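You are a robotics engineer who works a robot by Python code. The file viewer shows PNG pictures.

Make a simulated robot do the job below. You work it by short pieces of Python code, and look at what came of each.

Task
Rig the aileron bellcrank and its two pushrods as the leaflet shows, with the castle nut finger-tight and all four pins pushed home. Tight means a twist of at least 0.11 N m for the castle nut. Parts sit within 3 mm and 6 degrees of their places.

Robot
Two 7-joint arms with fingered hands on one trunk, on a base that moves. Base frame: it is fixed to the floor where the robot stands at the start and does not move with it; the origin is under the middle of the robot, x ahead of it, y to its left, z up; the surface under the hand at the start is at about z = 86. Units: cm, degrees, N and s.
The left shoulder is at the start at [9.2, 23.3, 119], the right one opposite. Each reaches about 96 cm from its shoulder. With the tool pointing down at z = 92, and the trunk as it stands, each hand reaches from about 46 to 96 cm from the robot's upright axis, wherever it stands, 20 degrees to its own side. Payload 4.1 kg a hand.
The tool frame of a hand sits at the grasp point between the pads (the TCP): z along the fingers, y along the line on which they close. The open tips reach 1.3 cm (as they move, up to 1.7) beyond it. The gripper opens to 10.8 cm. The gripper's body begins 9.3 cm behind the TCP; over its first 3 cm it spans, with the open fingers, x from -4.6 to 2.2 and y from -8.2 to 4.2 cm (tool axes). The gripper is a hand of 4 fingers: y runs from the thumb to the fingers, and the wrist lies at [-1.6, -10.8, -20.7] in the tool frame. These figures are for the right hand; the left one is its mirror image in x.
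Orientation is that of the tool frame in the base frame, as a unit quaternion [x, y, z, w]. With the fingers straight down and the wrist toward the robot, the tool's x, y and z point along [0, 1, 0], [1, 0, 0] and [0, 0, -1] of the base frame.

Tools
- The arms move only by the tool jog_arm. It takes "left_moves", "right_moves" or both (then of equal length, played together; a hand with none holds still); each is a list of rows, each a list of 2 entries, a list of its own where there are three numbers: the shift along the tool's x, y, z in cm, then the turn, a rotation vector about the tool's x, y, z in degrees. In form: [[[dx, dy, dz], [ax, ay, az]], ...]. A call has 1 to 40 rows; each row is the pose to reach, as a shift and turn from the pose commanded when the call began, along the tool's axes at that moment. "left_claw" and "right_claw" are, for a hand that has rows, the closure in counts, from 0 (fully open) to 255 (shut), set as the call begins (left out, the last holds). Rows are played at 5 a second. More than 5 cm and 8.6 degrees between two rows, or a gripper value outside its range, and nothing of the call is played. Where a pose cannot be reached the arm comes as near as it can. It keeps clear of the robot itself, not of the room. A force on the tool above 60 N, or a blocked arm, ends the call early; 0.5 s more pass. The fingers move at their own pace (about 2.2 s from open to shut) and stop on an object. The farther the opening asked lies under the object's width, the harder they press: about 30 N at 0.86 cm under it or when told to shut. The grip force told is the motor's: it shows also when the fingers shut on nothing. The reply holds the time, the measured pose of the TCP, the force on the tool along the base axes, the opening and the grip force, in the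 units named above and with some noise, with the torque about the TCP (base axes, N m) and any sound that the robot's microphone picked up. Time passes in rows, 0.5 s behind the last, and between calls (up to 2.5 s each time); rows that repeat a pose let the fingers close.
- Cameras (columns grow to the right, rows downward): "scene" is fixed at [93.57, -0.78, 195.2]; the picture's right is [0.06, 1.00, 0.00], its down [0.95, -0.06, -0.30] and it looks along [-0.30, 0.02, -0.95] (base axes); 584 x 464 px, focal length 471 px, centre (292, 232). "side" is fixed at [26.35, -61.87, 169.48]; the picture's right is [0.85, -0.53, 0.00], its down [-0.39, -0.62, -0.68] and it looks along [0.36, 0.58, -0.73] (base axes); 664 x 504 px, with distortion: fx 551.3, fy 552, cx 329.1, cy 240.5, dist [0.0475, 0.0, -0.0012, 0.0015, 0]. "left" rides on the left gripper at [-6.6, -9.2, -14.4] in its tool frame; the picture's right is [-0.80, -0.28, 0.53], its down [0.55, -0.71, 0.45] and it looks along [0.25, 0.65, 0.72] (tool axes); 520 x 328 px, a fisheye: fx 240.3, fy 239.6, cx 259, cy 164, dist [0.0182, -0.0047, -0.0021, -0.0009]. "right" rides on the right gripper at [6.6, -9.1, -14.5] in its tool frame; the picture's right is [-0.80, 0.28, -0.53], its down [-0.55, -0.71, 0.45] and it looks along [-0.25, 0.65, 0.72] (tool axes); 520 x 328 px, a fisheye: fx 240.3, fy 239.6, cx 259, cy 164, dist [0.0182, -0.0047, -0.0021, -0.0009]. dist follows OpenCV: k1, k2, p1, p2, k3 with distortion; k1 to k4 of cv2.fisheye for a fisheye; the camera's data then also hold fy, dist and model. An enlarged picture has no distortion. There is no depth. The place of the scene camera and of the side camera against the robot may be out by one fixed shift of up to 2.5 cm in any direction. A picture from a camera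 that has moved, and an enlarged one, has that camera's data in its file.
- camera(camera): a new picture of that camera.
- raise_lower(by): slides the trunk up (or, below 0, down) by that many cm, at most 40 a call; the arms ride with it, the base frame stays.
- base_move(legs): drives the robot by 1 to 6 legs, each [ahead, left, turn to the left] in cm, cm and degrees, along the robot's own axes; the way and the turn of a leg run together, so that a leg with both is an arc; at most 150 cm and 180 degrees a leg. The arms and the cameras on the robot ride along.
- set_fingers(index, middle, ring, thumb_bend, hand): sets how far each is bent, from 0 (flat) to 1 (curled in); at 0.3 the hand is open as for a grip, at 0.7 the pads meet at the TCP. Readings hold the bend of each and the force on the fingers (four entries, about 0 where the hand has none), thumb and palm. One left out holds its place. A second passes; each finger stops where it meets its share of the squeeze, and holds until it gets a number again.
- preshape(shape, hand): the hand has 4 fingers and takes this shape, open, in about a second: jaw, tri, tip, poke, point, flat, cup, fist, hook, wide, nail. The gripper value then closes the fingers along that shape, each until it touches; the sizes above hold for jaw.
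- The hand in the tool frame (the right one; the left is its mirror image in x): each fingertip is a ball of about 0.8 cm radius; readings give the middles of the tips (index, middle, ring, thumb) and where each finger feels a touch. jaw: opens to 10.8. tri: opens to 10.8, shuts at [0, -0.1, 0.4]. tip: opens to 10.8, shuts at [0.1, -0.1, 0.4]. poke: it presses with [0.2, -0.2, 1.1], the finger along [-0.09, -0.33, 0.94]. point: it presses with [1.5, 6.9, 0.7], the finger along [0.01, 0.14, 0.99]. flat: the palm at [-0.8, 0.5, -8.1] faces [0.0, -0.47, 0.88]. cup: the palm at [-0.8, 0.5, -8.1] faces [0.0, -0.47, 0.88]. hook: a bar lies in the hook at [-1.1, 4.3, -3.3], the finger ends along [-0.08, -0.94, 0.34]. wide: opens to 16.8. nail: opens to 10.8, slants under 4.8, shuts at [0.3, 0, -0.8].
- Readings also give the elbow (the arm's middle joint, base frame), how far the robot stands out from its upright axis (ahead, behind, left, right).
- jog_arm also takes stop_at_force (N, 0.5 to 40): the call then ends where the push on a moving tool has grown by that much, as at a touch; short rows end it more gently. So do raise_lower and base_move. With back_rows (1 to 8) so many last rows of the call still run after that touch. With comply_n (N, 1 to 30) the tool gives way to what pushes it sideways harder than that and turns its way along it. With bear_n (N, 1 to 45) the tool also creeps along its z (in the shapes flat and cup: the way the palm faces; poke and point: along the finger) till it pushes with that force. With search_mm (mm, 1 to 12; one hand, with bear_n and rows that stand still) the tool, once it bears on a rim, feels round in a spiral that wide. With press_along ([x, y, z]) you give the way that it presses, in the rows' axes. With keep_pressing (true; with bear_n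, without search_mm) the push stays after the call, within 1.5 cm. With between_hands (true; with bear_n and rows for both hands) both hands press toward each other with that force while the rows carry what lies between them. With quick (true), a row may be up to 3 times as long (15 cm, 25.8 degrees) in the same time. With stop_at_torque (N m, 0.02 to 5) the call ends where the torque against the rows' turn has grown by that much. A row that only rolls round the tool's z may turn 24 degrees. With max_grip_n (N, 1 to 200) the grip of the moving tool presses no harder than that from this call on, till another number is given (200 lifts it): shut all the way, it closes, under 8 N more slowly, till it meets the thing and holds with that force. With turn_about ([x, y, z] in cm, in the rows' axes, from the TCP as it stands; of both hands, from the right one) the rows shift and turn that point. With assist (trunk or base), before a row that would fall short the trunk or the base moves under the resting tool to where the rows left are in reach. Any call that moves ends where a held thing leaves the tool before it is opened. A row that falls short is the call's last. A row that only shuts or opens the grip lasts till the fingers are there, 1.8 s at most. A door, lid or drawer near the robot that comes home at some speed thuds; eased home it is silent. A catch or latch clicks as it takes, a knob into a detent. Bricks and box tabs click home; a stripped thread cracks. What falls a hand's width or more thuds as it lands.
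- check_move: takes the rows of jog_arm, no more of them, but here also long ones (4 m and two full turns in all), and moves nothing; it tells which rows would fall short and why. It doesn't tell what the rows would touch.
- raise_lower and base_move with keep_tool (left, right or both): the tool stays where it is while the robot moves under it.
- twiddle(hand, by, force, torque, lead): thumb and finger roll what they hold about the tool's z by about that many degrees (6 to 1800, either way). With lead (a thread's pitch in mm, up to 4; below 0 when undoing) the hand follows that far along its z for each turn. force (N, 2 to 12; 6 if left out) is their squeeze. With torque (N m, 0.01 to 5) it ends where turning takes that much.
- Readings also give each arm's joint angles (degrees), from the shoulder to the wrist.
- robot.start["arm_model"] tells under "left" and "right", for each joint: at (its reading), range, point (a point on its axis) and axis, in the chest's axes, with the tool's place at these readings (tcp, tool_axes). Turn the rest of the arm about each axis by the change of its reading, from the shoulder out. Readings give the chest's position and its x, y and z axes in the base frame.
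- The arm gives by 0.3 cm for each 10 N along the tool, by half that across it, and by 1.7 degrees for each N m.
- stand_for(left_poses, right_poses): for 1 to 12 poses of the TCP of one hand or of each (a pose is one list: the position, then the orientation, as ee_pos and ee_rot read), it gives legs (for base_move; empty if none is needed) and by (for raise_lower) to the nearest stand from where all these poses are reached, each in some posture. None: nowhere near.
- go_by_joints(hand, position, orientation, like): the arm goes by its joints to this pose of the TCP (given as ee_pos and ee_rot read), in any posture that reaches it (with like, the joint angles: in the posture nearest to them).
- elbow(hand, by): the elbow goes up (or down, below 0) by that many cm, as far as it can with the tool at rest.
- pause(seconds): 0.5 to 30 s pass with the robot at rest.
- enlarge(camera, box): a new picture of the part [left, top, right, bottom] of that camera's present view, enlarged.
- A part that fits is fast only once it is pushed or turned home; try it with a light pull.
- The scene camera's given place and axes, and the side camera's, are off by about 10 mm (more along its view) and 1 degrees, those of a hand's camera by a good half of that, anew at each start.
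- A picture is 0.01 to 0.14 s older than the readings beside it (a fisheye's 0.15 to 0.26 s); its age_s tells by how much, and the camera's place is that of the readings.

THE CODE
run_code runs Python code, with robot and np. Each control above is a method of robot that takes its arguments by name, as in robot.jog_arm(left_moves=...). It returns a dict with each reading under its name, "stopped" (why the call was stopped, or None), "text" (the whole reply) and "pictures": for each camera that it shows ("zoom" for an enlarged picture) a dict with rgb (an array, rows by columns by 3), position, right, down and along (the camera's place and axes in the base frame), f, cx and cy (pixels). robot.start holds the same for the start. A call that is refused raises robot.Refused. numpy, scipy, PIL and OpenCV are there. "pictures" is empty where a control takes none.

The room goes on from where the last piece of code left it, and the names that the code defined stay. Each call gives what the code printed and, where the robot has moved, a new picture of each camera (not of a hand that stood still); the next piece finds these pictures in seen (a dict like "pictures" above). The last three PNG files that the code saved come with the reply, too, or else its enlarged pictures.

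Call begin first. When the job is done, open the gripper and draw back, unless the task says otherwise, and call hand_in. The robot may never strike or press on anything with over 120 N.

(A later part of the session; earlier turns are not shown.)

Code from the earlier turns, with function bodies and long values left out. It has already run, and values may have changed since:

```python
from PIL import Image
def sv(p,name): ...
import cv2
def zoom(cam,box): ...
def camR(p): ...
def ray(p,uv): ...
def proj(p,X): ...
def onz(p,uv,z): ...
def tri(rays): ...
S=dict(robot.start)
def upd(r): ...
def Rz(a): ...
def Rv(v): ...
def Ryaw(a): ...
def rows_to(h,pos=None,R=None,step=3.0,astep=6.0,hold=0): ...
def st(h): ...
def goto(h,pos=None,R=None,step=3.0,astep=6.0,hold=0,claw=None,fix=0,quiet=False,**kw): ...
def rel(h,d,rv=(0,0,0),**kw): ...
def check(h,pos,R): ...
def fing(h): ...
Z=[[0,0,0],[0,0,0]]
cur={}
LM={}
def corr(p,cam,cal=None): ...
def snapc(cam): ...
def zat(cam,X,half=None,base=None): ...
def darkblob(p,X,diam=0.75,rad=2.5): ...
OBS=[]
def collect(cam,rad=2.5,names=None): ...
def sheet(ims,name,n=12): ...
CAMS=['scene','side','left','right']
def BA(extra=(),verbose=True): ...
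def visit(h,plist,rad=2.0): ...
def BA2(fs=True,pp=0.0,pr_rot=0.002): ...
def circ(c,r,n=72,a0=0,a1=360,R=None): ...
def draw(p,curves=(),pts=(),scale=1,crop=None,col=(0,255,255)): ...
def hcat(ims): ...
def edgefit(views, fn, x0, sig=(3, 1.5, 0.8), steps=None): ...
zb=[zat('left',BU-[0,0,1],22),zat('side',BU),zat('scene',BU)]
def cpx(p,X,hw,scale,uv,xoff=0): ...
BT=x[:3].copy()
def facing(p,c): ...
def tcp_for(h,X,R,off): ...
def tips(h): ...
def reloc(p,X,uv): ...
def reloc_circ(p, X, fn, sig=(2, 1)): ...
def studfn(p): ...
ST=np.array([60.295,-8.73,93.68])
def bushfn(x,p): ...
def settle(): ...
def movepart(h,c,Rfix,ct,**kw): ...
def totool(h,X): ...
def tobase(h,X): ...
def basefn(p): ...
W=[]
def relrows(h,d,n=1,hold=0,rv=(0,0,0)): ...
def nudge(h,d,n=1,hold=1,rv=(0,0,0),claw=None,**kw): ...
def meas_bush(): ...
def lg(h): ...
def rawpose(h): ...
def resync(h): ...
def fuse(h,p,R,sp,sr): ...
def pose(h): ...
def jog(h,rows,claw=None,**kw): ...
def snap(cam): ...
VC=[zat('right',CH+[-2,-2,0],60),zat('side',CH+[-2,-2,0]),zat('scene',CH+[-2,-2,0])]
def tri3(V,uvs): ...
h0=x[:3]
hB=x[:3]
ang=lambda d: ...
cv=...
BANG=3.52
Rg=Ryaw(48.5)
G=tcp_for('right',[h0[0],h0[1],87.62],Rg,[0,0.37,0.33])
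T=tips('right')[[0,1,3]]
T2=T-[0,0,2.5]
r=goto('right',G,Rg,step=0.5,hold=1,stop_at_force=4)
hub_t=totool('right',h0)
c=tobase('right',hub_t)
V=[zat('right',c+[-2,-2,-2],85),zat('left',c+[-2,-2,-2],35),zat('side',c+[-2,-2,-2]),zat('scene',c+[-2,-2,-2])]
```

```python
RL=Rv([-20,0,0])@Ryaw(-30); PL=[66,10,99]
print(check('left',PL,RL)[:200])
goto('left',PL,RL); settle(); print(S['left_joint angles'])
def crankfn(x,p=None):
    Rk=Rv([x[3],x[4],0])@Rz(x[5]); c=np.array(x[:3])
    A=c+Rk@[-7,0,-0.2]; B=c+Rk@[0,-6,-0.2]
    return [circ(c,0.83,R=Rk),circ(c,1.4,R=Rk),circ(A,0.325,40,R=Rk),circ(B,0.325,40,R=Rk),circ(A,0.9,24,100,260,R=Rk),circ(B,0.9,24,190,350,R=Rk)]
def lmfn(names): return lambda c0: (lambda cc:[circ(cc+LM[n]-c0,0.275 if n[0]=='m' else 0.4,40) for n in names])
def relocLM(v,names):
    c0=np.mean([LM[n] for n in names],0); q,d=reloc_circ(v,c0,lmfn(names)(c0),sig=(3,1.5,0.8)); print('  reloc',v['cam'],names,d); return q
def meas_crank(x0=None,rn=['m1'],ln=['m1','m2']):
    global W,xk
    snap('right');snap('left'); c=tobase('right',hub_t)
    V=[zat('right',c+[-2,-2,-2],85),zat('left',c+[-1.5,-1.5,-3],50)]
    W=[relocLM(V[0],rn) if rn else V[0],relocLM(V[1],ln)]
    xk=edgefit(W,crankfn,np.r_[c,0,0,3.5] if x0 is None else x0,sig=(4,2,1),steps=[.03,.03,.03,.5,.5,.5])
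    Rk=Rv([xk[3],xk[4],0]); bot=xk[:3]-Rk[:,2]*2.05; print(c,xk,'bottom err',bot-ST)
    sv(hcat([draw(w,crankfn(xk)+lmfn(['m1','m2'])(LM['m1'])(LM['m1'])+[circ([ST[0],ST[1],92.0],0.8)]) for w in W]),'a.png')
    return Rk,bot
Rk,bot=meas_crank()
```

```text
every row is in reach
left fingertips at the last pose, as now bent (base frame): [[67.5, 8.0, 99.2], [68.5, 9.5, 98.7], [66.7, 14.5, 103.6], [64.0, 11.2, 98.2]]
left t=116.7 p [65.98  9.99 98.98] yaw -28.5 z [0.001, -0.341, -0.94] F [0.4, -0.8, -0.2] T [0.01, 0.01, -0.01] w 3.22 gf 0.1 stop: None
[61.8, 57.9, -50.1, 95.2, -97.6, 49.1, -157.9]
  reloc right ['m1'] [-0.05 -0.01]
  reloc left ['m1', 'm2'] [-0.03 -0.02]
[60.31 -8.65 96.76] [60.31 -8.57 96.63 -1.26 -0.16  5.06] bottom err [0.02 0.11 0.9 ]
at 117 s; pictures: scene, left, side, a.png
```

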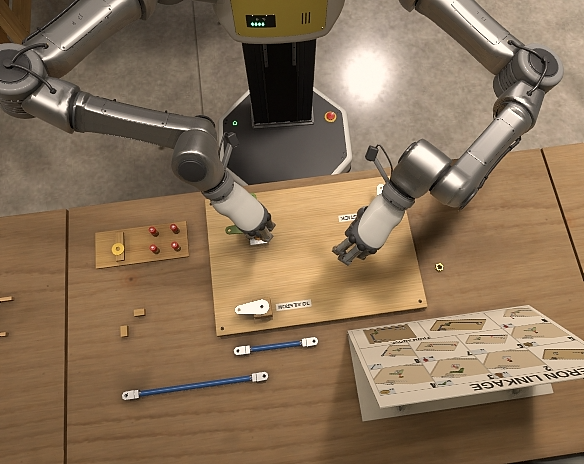

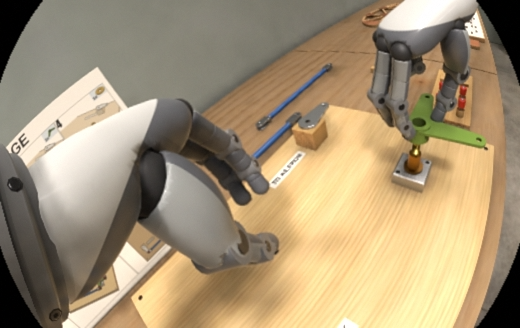

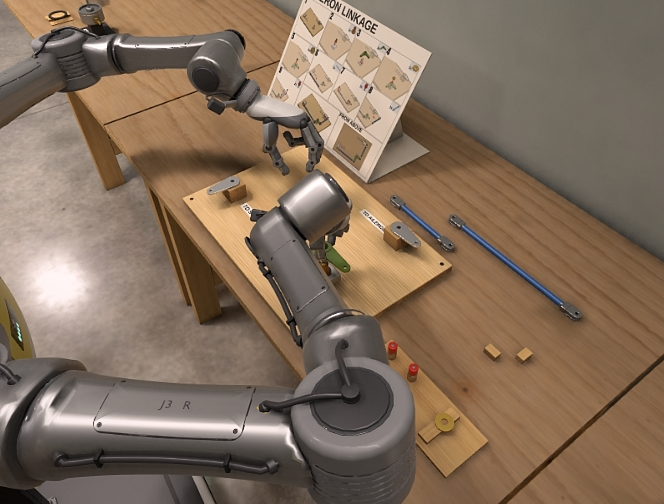

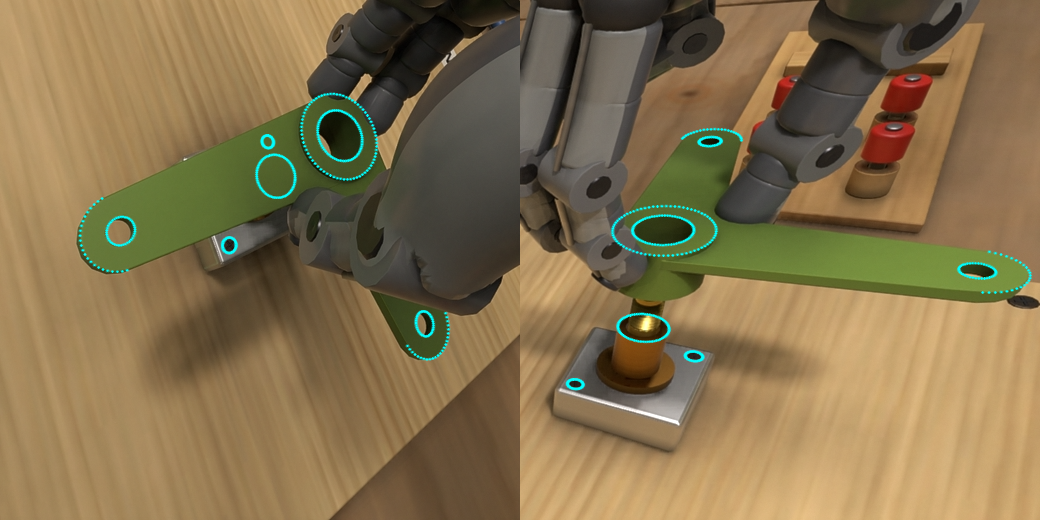

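```python
hub_t=totool('right',xk[:3])
Rfix=Rz(BANG)@(Rv([xk[3],xk[4],0])@Rz(xk[5])).T
movepart('right',bot,Rfix,ST+[0,0,0.4],step=0.5,hold=1)
nudge('right',[0,0,-1.7],n=6,stop_at_force=4); settle()
Rk,bot=meas_crank()
```

```text
right t=118.3 p [60.03 -9.09 96.16] yaw 43.9 z [-0.001, 0.019, -1.0] F [0.9, 0.3, -1.2] T [0.04, -0.01, 0.02] w 2.65 gf 12.1 stop: None
right t=120.2 p [60.06 -9.1  94.46] yaw 43.9 z [-0.0, 0.018, -1.0] F [0.1, 0.3, -1.4] T [-0.04, 0.01, 0.0] w 2.65 gf 11.8 stop: None
  reloc right ['m1'] [-0.01  0.01]
  reloc left ['m1', 'm2'] [-0.03 -0.01]
[60.34 -8.77 94.44] [60.37 -8.78 94.43 -0.19 -0.29  3.37] bottom err [ 0.08 -0.05 -1.3 ]
at 121 s; pictures: scene, right, side, a.png
```

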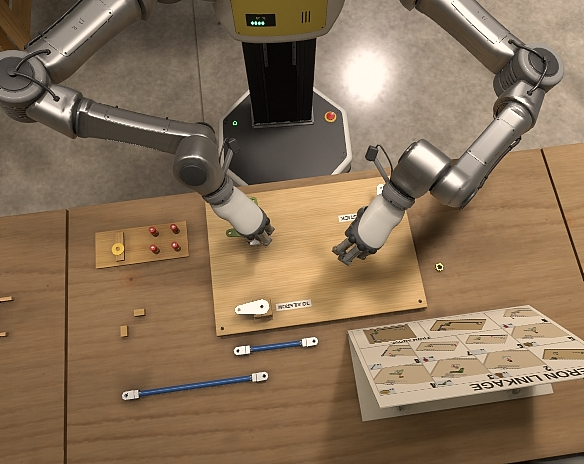

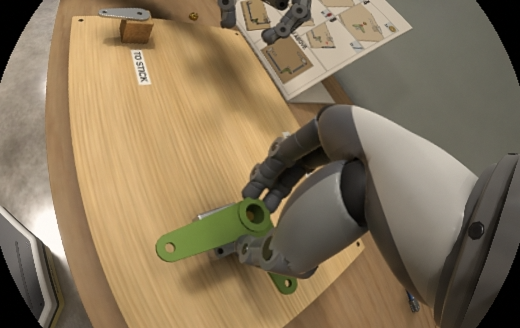

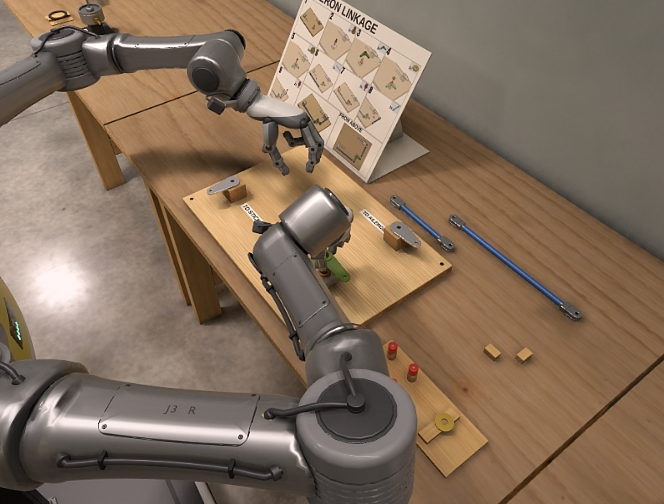

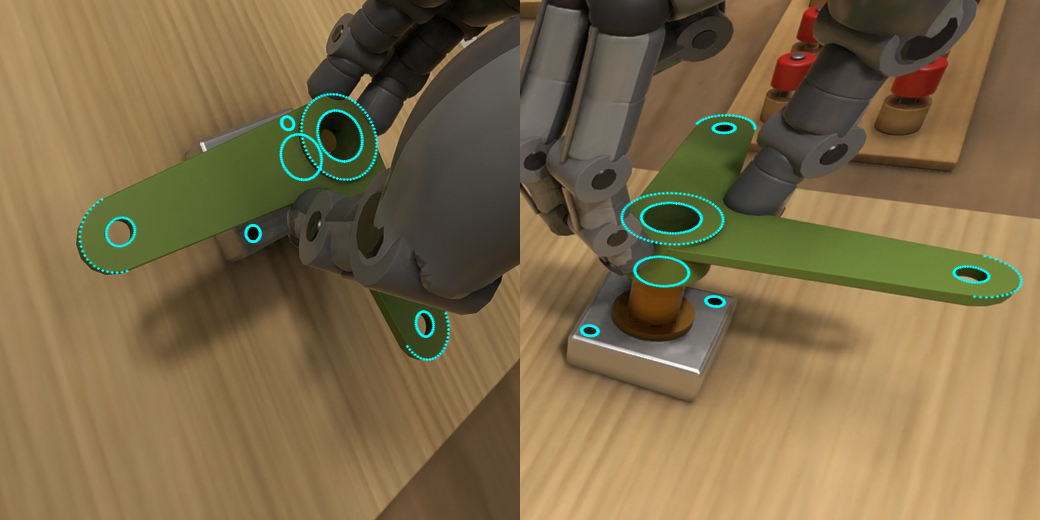

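```python
nudge('right',[-0.07,0.04,0])
nudge('right',[0,0,-2.7],n=18,stop_at_force=4); settle(); st('right'); print(S.get('right_mean force'))
Rk,bot=meas_crank()
```

```text
right t=121.6 p [60.   -9.07 94.46] yaw 43.8 z [0.0, 0.017, -1.0] F [-0.7, 0.8, -0.4] T [-0.02, 0.03, 0.0] w 2.71 gf 12.2 stop: None
right t=123.5 p [60.   -9.04 93.98] yaw 43.7 z [0.002, 0.014, -1.0] F [0.8, 0.7, -0.3] T [0.04, -0.01, -0.01] w 2.76 gf 11.6 stop: stopped in row 7 (right hand): the force on the tool changed by as much as was asked; the commanded pose now lies on the row's line, as far along as the tool got
right t=124.0 p [60.   -9.04 93.98] yaw 43.7 z [0.002, 0.014, -1.0] F [0.5, 0.4, -0.1] T [0.0, -0.03, -0.01] w 2.76 gf 12.2 stop: None
[-0.42, 0.07, -0.32]
  reloc right ['m1'] [-0.01  0.07]
  reloc left ['m1', 'm2'] [-0.02 -0.02]
[60.29 -8.76 93.88] [60.34 -8.8  93.93  1.2   0.28  3.56] bottom err [ 0.03 -0.02 -1.8 ]
at 124 s; pictures: scene, right, side, a.png
```

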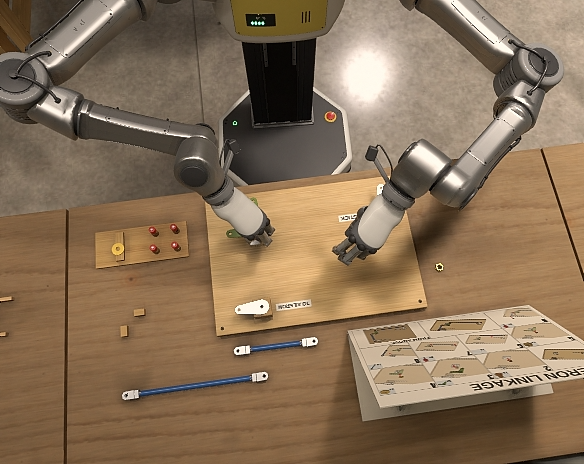

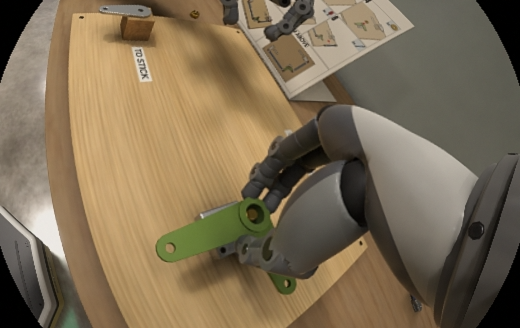

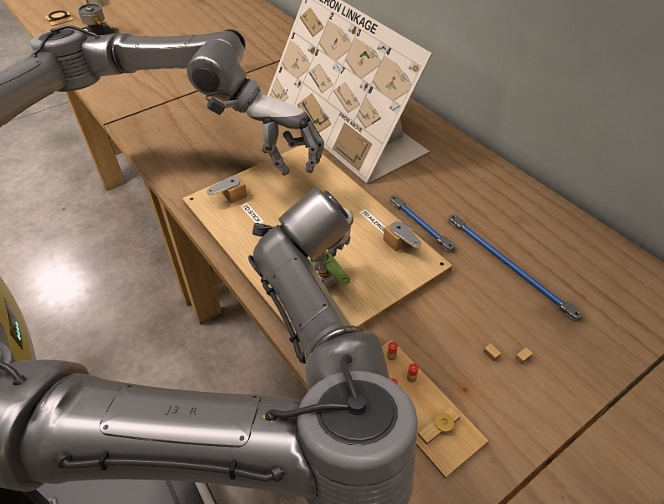

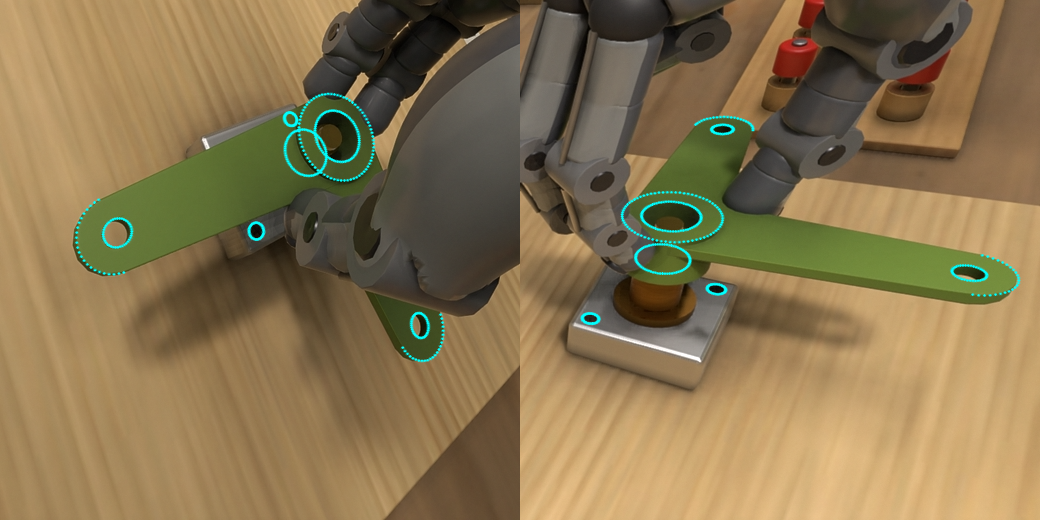

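```python
nudge('right',[-0.02,0.06,0.2])
nudge('right',[0,0,-2.4],n=18,stop_at_force=4); settle(); st('right'); print(S.get('right_mean force'))
Rk,bot=meas_crank()
```

```text
right t=124.9 p [59.99 -9.04 94.09] yaw 43.7 z [0.001, 0.016, -1.0] F [0.0, 0.6, -0.6] T [0.02, 0.01, -0.03] w 2.76 gf 12.1 stop: None
right t=126.2 p [60.06 -9.1  94.01] yaw 43.7 z [0.002, 0.014, -1.0] F [0.0, 0.1, 0.4] T [-0.04, -0.01, 0.04] w 2.71 gf 11.9 stop: stopped in row 4 (right hand): the force on the tool changed by as much as was asked; the commanded pose now lies on the row's line, as far along as the tool got
right t=126.7 p [60.06 -9.1  94.01] yaw 43.7 z [0.002, 0.014, -1.0] F [-0.9, -1.1, 1.5] T [-0.03, 0.03, 0.02] w 2.75 gf 12.1 stop: None
[0.06, -0.07, 0.64]
  reloc right ['m1'] [-0.09  0.02]
  reloc left ['m1', 'm2'] [-0.03 -0.01]
[60.31 -8.62 93.99] [60.29 -8.64 94.06  0.43 -0.22  3.46] bottom err [ 0.01  0.11 -1.67]
at 127 s; pictures: scene, side, a.png
```

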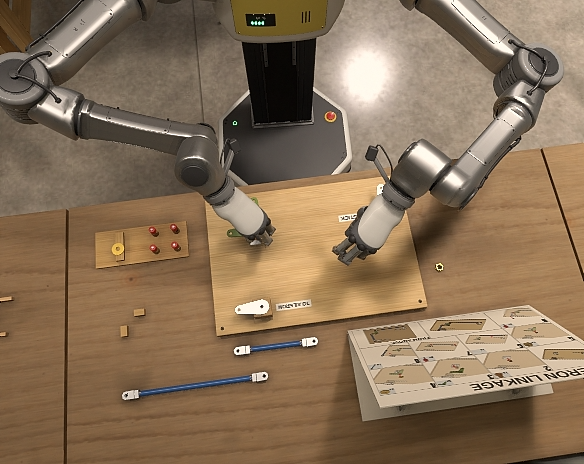

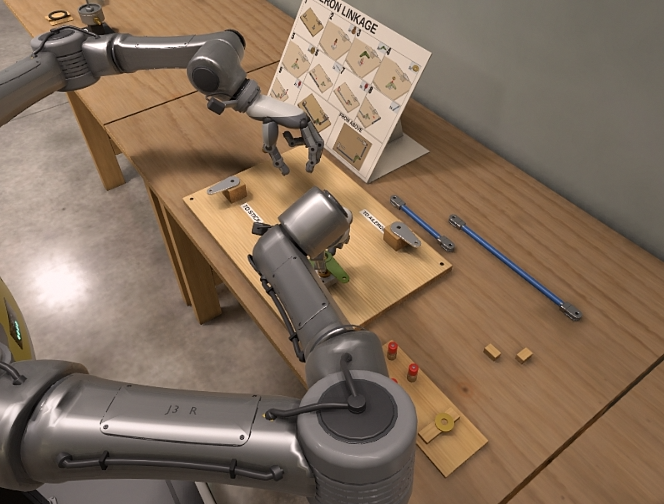

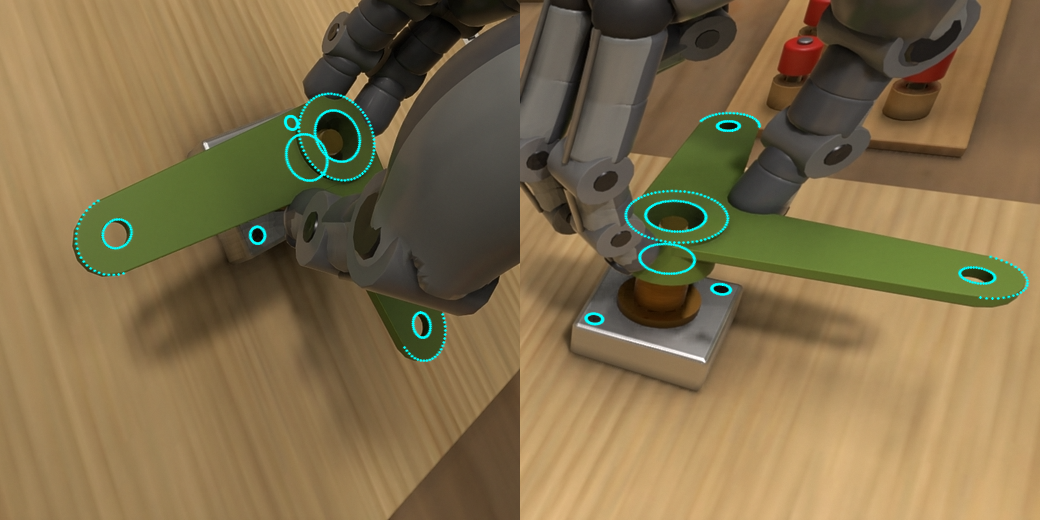

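```python
nudge('right',[0,-0.08,0.08])
r=jog('right',[Z]*3,bear_n=5,search_mm=2); st('right'); print([l for l in r['text'].split('\n') if not l.startswith(('left','right_'))]); fing('right')
settle(); Rk,bot=meas_crank()
```

```text
right t=127.6 p [60.05 -9.04 94.09] yaw 43.7 z [0.002, 0.015, -1.0] F [-0.8, 1.3, 0.4] T [0.02, -0.02, -0.02] w 2.75 gf 12.2 stop: None
right t=139.0 p [60.18 -9.05 91.98] yaw 43.7 z [-0.003, 0.019, -1.0] F [-0.2, 1.0, 0.5] T [-0.01, -0.03, -0.03] w 2.8 gf 11.9 stop: stopped in row 3 (right hand): it sank and bears again, or is held from two sides; the commanded pose is now the measured one
['time: 139.0', "right joints allow a turn about the tool's z of: [120.0, -210.0]", 'the right tool went since the first touch: [-0.02, 0.05, -2.04]', 'trunk travel left (down, up): [-66.8, 27.2]', 'robot x, y, heading: [0.17, -0.04, 0.1]', 'stands out: [72.5, 28.9, 57.4, 56.0]', 'chest position: [0.5, -0.01, 116.09]', 'chest axes: [[1.0, 0.0001, -0.0044], [-0.0001, 1.0, 0.0], [0.0044, 0.0, 1.0]]', 'stopped in row 3 (right hand): it sank and bears again, or is held from two sides; the commanded pose is now the measured one']
tri w 2.8 bend [0.61, 0.62, 1.0, 0.57] tips [[1.04, 2.0, 0.37], [-0.87, 1.97, 0.38], [-2.69, -0.48, -7.11], [-0.07, -2.32, 0.2]] ff [6.2, 5.2, 0.1, 0.1, 12.5, 0.0] gf 11.9
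  reloc right ['m1'] [-0.3   0.27]
  reloc left ['m1', 'm2'] [-0.03 -0.  ]
[60.3  -8.62 91.92] [60.24 -8.73 91.95 -0.19 -0.19  4.46] bottom err [-0.04 -0.01 -3.78]
at 139 s; pictures: scene, right, side, a.png
```

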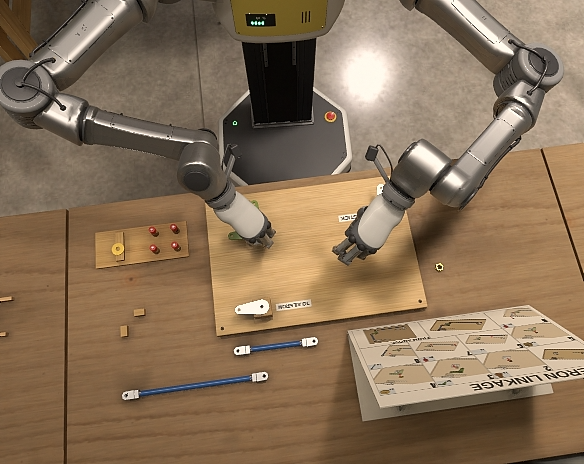

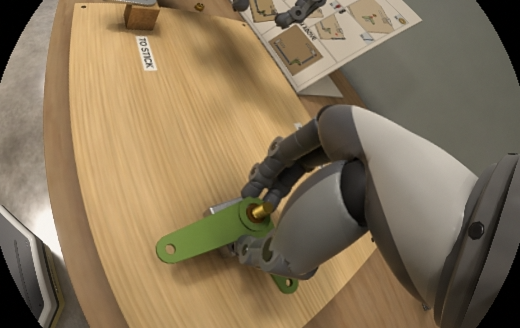

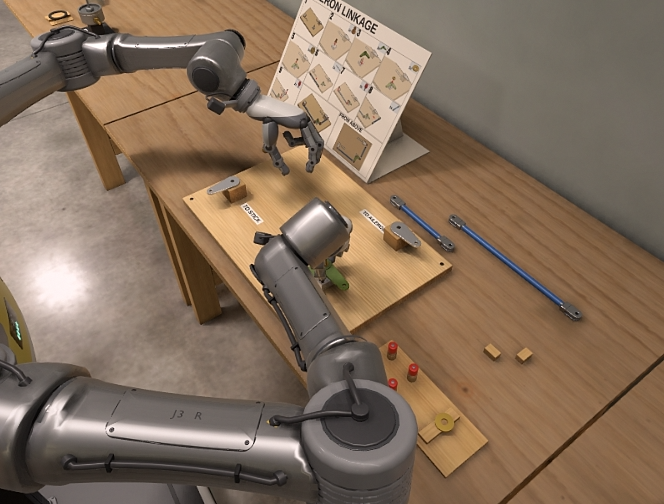

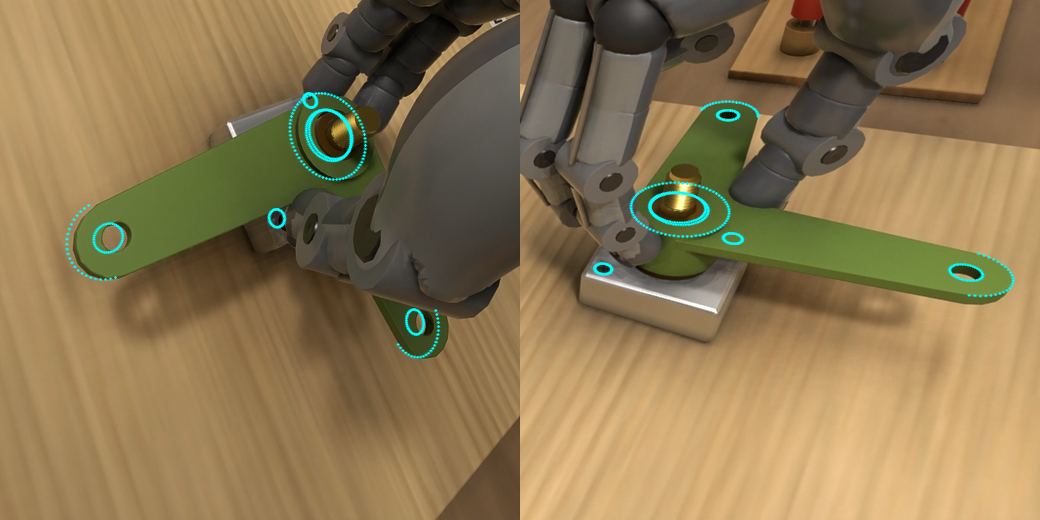

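```python
jog('right',[Z]*4,150); fing('right')
nudge('right',[0,0,7],n=6)
WA=np.array([60.54,-42.06,87.56])
goto('right',[61,-25,102],Ryaw(20)); goto('right',[62,-45,95],Ryaw(0)); upd(robot.preshape(shape='tip',hand='right')); jog('right',[Z]*2,150)
for c in CAMS: snap(c)
VW=[zat('right',WA,40),zat('side',WA),zat('scene',WA)]
VK=[zat('left',ST+[-2,-2,-2],50),zat('side',ST+[-2,-2,-2]),zat('scene',ST+[-2,-2,-2])]
sv(hcat([v['rgb'] for v in VW]),'a.png');sv(hcat([v['rgb'] for v in VK]),'b.png')
```

```text
tri w 4.36 bend [0.54, 0.54, 0.95, 0.54] tips [[0.93, 2.99, 0.43], [-1.05, 3.08, 0.38], [-2.69, -0.72, -6.11], [-0.29, -3.1, 0.3]] ff [0.0, 0.1, 0.0, 0.1, 0.0, 0.1] gf 0.1
right t=142.8 p [59.99 -8.99 98.84] yaw 43.8 z [-0.003, 0.018, -1.0] F [0.0, -0.8, -0.7] T [-0.01, 0.01, 0.0] w 4.36 gf 0.0 stop: None
right t=144.5 p [ 61.05 -24.92 102.09] yaw 19.9 z [0.004, -0.003, -1.0] F [0.0, 0.3, -0.4] T [-0.01, 0.02, 0.03] w 4.36 gf 0.0 stop: None
right t=146.5 p [ 62.07 -45.12  94.88] yaw 0.1 z [0.002, 0.005, -1.0] F [-0.2, -0.1, 0.3] T [-0.02, 0.05, 0.04] w 4.36 gf 0.1 stop: None
at 149 s; pictures: scene, right, side, a.png, b.png
```

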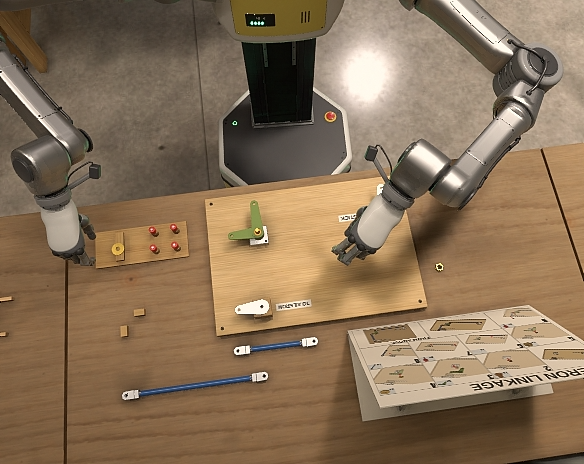

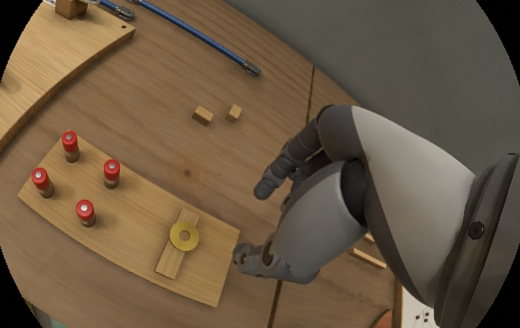

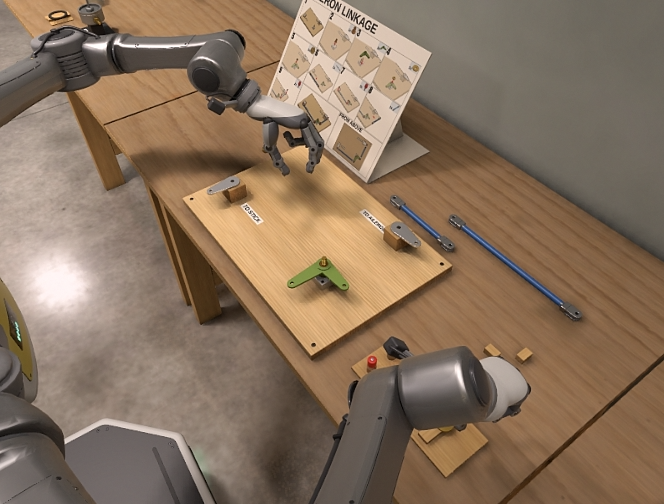

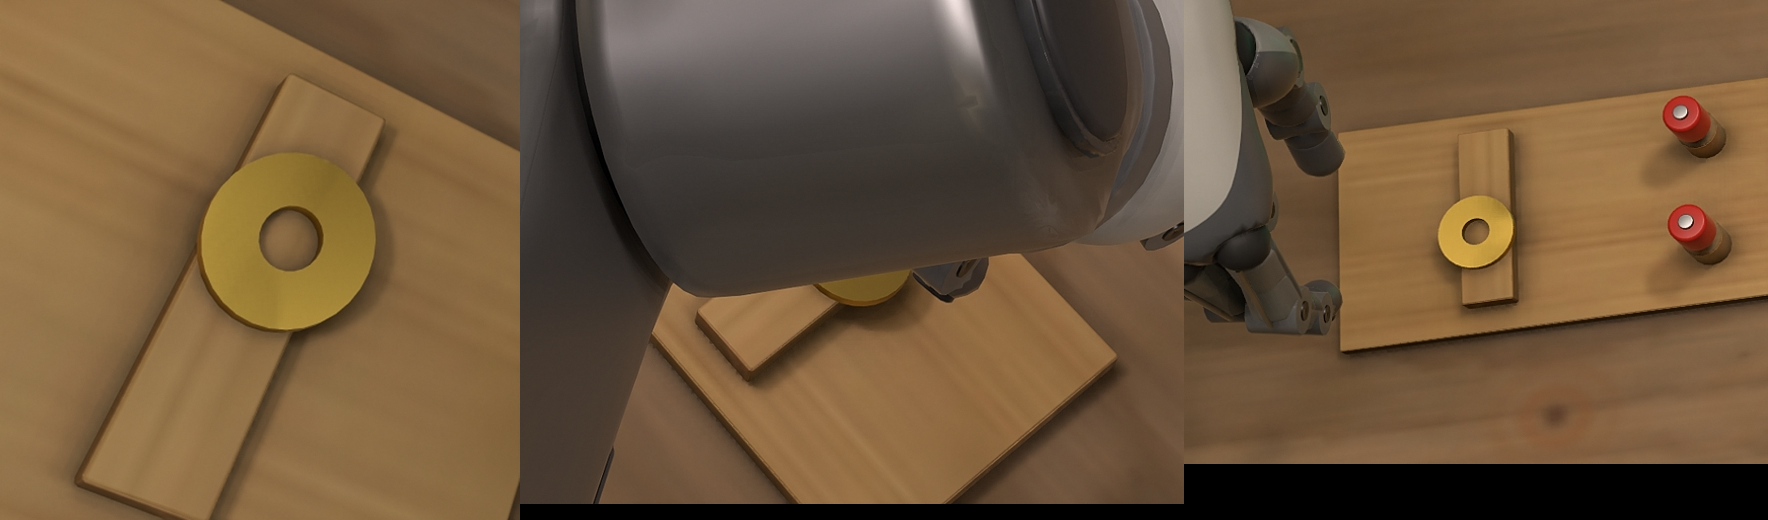

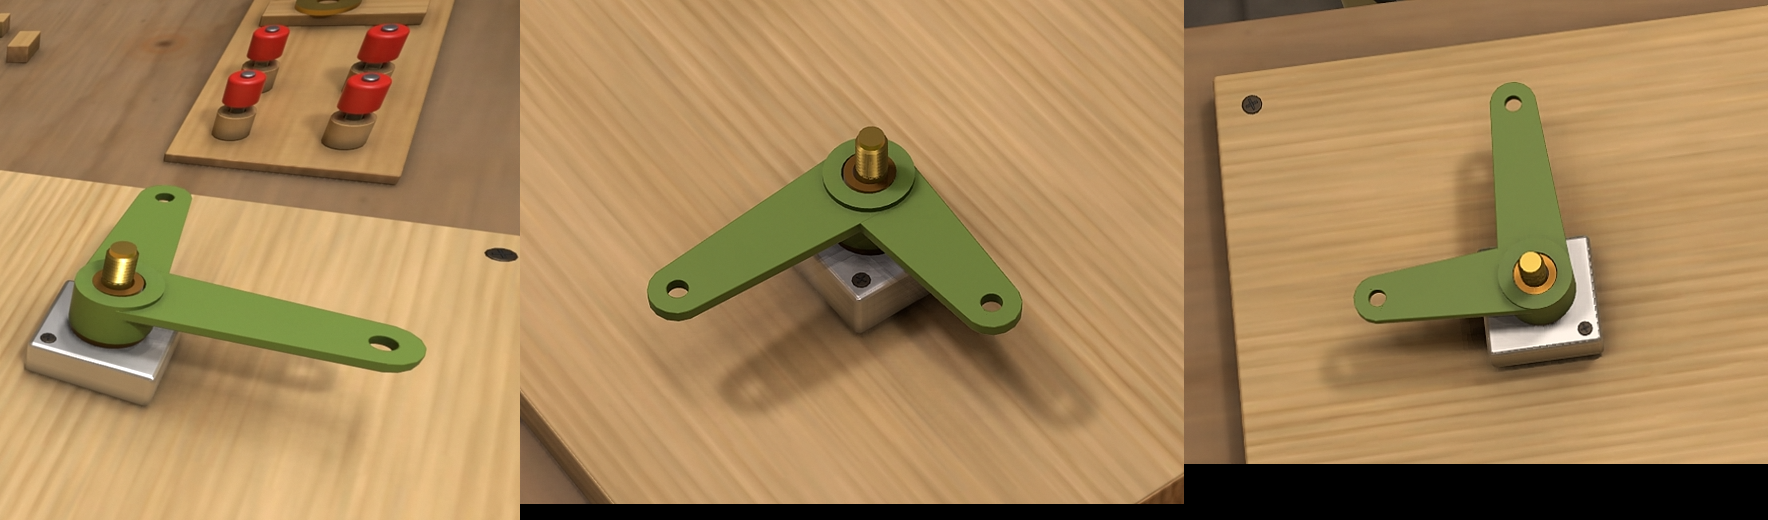

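```python
xk=edgefit(VK,crankfn,np.r_[ST[:2],91.95,0,0,4],sig=(3,1.5,0.8),steps=[.03,.03,.03,.5,.5,.5]); print('crank',xk)
ws=[VW[0],VW[2]]
w0,e=tri3(ws,[(290,238),(1476-1184,231)]); print(w0,e)
x=edgefit(ws,lambda x,p:[circ(x[:3],x[3]),circ(x[:3],x[4])],np.r_[w0,0.53,1.5],sig=(1.5,0.8)); print('washer',x); w0=x[:3]
for a,b in [((290,76),(1515-1184,299)),((383,120),(1462-1184,304)),((82,478),(1509-1184,129))]: print('rail',tri3(ws,[a,b]))
print('plate',onz(VW[2],(1341-1184,350),86.4),onz(VW[2],(1340-1184,133),86.4))
cv=[circ(w0,x[3]),circ(w0,x[4]),circ(w0-[0,0,0.3],x[4]),circ(w0-[0,0,0.3],x[3])]
sv(hcat([draw(v,cv,crop=(w0,110),scale=2) for v in VW]),'a.png')
```

```text
crank [60.22 -8.66 92.05  0.67 -0.73  4.22]
[ 60.49 -42.08  87.55] [0.037, 0.037]
washer [ 60.52 -42.13  87.52   0.54   1.45]
rail (array([ 63.19, -40.71,  86.98]), [0.072, 0.072])
rail (array([ 63.27, -42.62,  87.19]), [0.017, 0.017])
rail (array([ 56.24, -41.15,  87.01]), [0.054, 0.054])
plate [ 64.54 -47.52  86.4 ] [ 55.66 -48.02  86.4 ]
at 149 s; pictures: a.png
```

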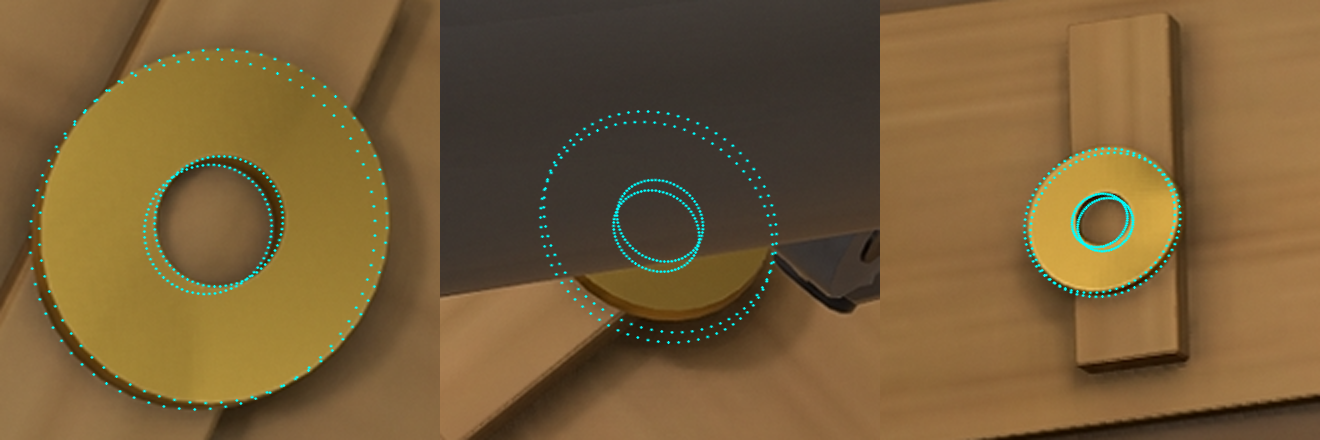

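```python
import os
print(os.listdir('.')[:10]); im=Image.open('010_zoom.png'); print(im.info)
goto('right',[66,-36,97],Ryaw(-50)); settle(); print(S['right_joint angles'])
for c in CAMS: snap(c)
VW2=[VW[0],zat('right',WA,40),zat('side',WA),VW[2]]
sv(hcat([draw(v,cv,crop=(w0,130),scale=2) for v in VW2[1:3]]),'a.png')
```

```text
['now.json', '.link', '.new', 'a.png', '.mark', 'c.png', '.shown', 'crops.png', 'printed.txt', 'pics']
Traceback (most recent call last):
  File "code43", line 3, in <module>
    print(os.listdir('.')[:10]); im=Image.open('010_zoom.png'); print(im.info)
                                    ~~~~~~~~~~^^^^^^^^^^^^^^^^
FileNotFoundError: [Errno 2] No such file or directory: '010_zoom.png'
at 149 s; pictures: none, as the robot has not moved
```

```python
goto('right',[66,-33,98],Ryaw(-50)); settle(); print(S['right_joint angles'])
for c in CAMS: snap(c)
VW2=[VW[0],zat('right',WA,40),zat('side',WA),VW[2]]
sv(hcat([draw(v,cv,crop=(w0,130),scale=2) for v in VW2[1:3]]),'a.png')
```

```text
right t=151.7 p [ 66.04 -32.97  98.06] yaw -50.2 z [-0.0, -0.004, -1.0] F [-0.8, -0.1, 0.4] T [0.01, 0.03, 0.0] w 4.24 gf 0.2 stop: None
[81.3, 69.0, -82.8, 116.5, 59.2, -93.5, 116.5]
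at 152 s; pictures: scene, right, side, a.png
```

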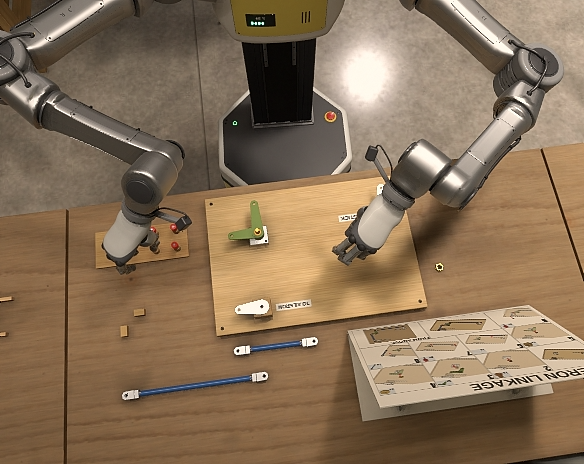

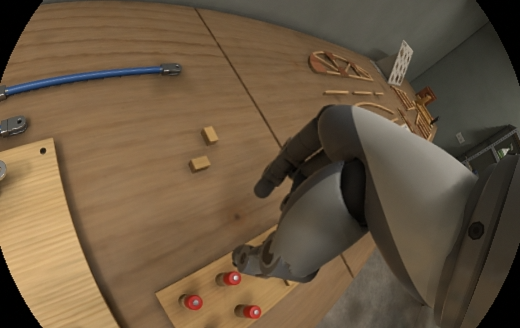

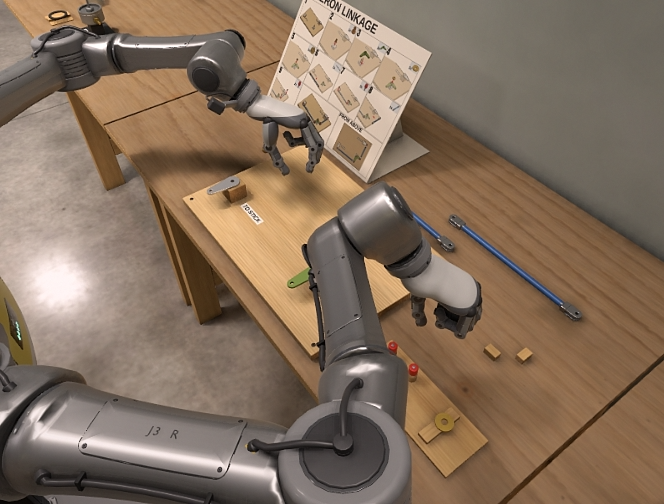

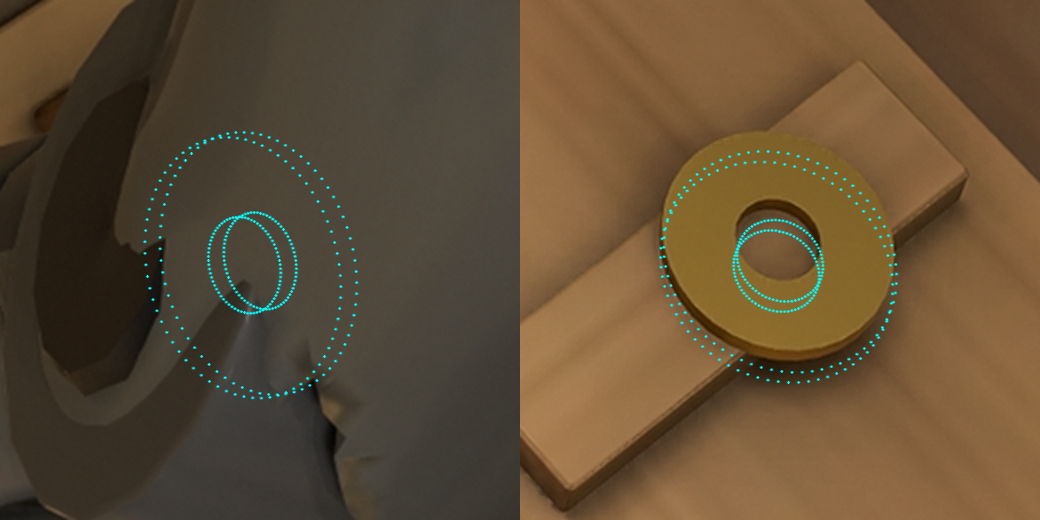

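```python
def addobs(v,name,X,fn,sig=(5,2.5,1),show=None):
    o=v['position']; d=(X-o)/np.linalg.norm(X-o); a=np.cross(d,[0,0,1]);a/=np.linalg.norm(a); b=np.cross(d,a)
    x=edgefit([v],lambda x,p_:fn(X+a*x[0]+b*x[1]),[0,0],sig=sig); Y=X+a*x[0]+b*x[1]
    uv=proj(v,Y); OBS.append((v['cam'],name,v['raw'],(uv[0]-0.5,uv[1]-0.5)))
    if name not in LM: LM[name]=np.array(X,float)
    im=cv2.resize(draw(v,fn(Y),crop=(Y,max(12,int(1.3*np.abs(proj(v,fn(Y)[-1])-uv).max())))),(120,120)); cv2.putText(im,'%d %s'%(len(OBS)-1,name),(0,12),0,0.4,(255,255,255)); NEW.append(im)
NEW=[]
for v in [VW[0],VW2[2],VW[2]]: addobs(v,'wash',w0,lambda c:[circ(c,0.54),circ(c,1.45)])
for v in VC:
    addobs(v,'kh',h0,lambda c:[circ(c,0.83),circ(c,1.4)]); addobs(v,'kB',hB,lambda c:[circ(c,0.325)],sig=(3,1.5,0.8))
for v in zb: addobs(v,'bt',BT,lambda c:[circ(c,0.53),circ(c,0.8)],sig=(2,1))
for v in VK: addobs(v,'st',ST,lambda c:[circ(c,0.39)],sig=(1.5,0.8))
sheet(NEW,'a.png',9)
sc=corr(cur['scene'],'scene'); sd=corr(robot.start['pictures']['side'],'side')
PIN0=[tri([ray(sc,a),ray(sd,b)])[0] for a,b in [((174,227),(372,359)),((175,244.5),(393,345.5)),((152.5,229.5),(393,381)),((153,247),(413.5,367))]]
print(PIN0)
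VP=[zat('right',np.mean(PIN0,0),60),zat('side',np.mean(PIN0,0))]
sv(hcat([draw(v,[circ(q,0.3) for q in PIN0]) for v in VP]),'b.png')
```

```text
[array([ 56.87, -28.28,  89.88]), array([ 61.2 , -28.08,  89.88]), array([ 57.22, -33.26,  90.12]), array([ 61.46, -33.08,  90.08])]
at 152 s; pictures: a.png, b.png
```

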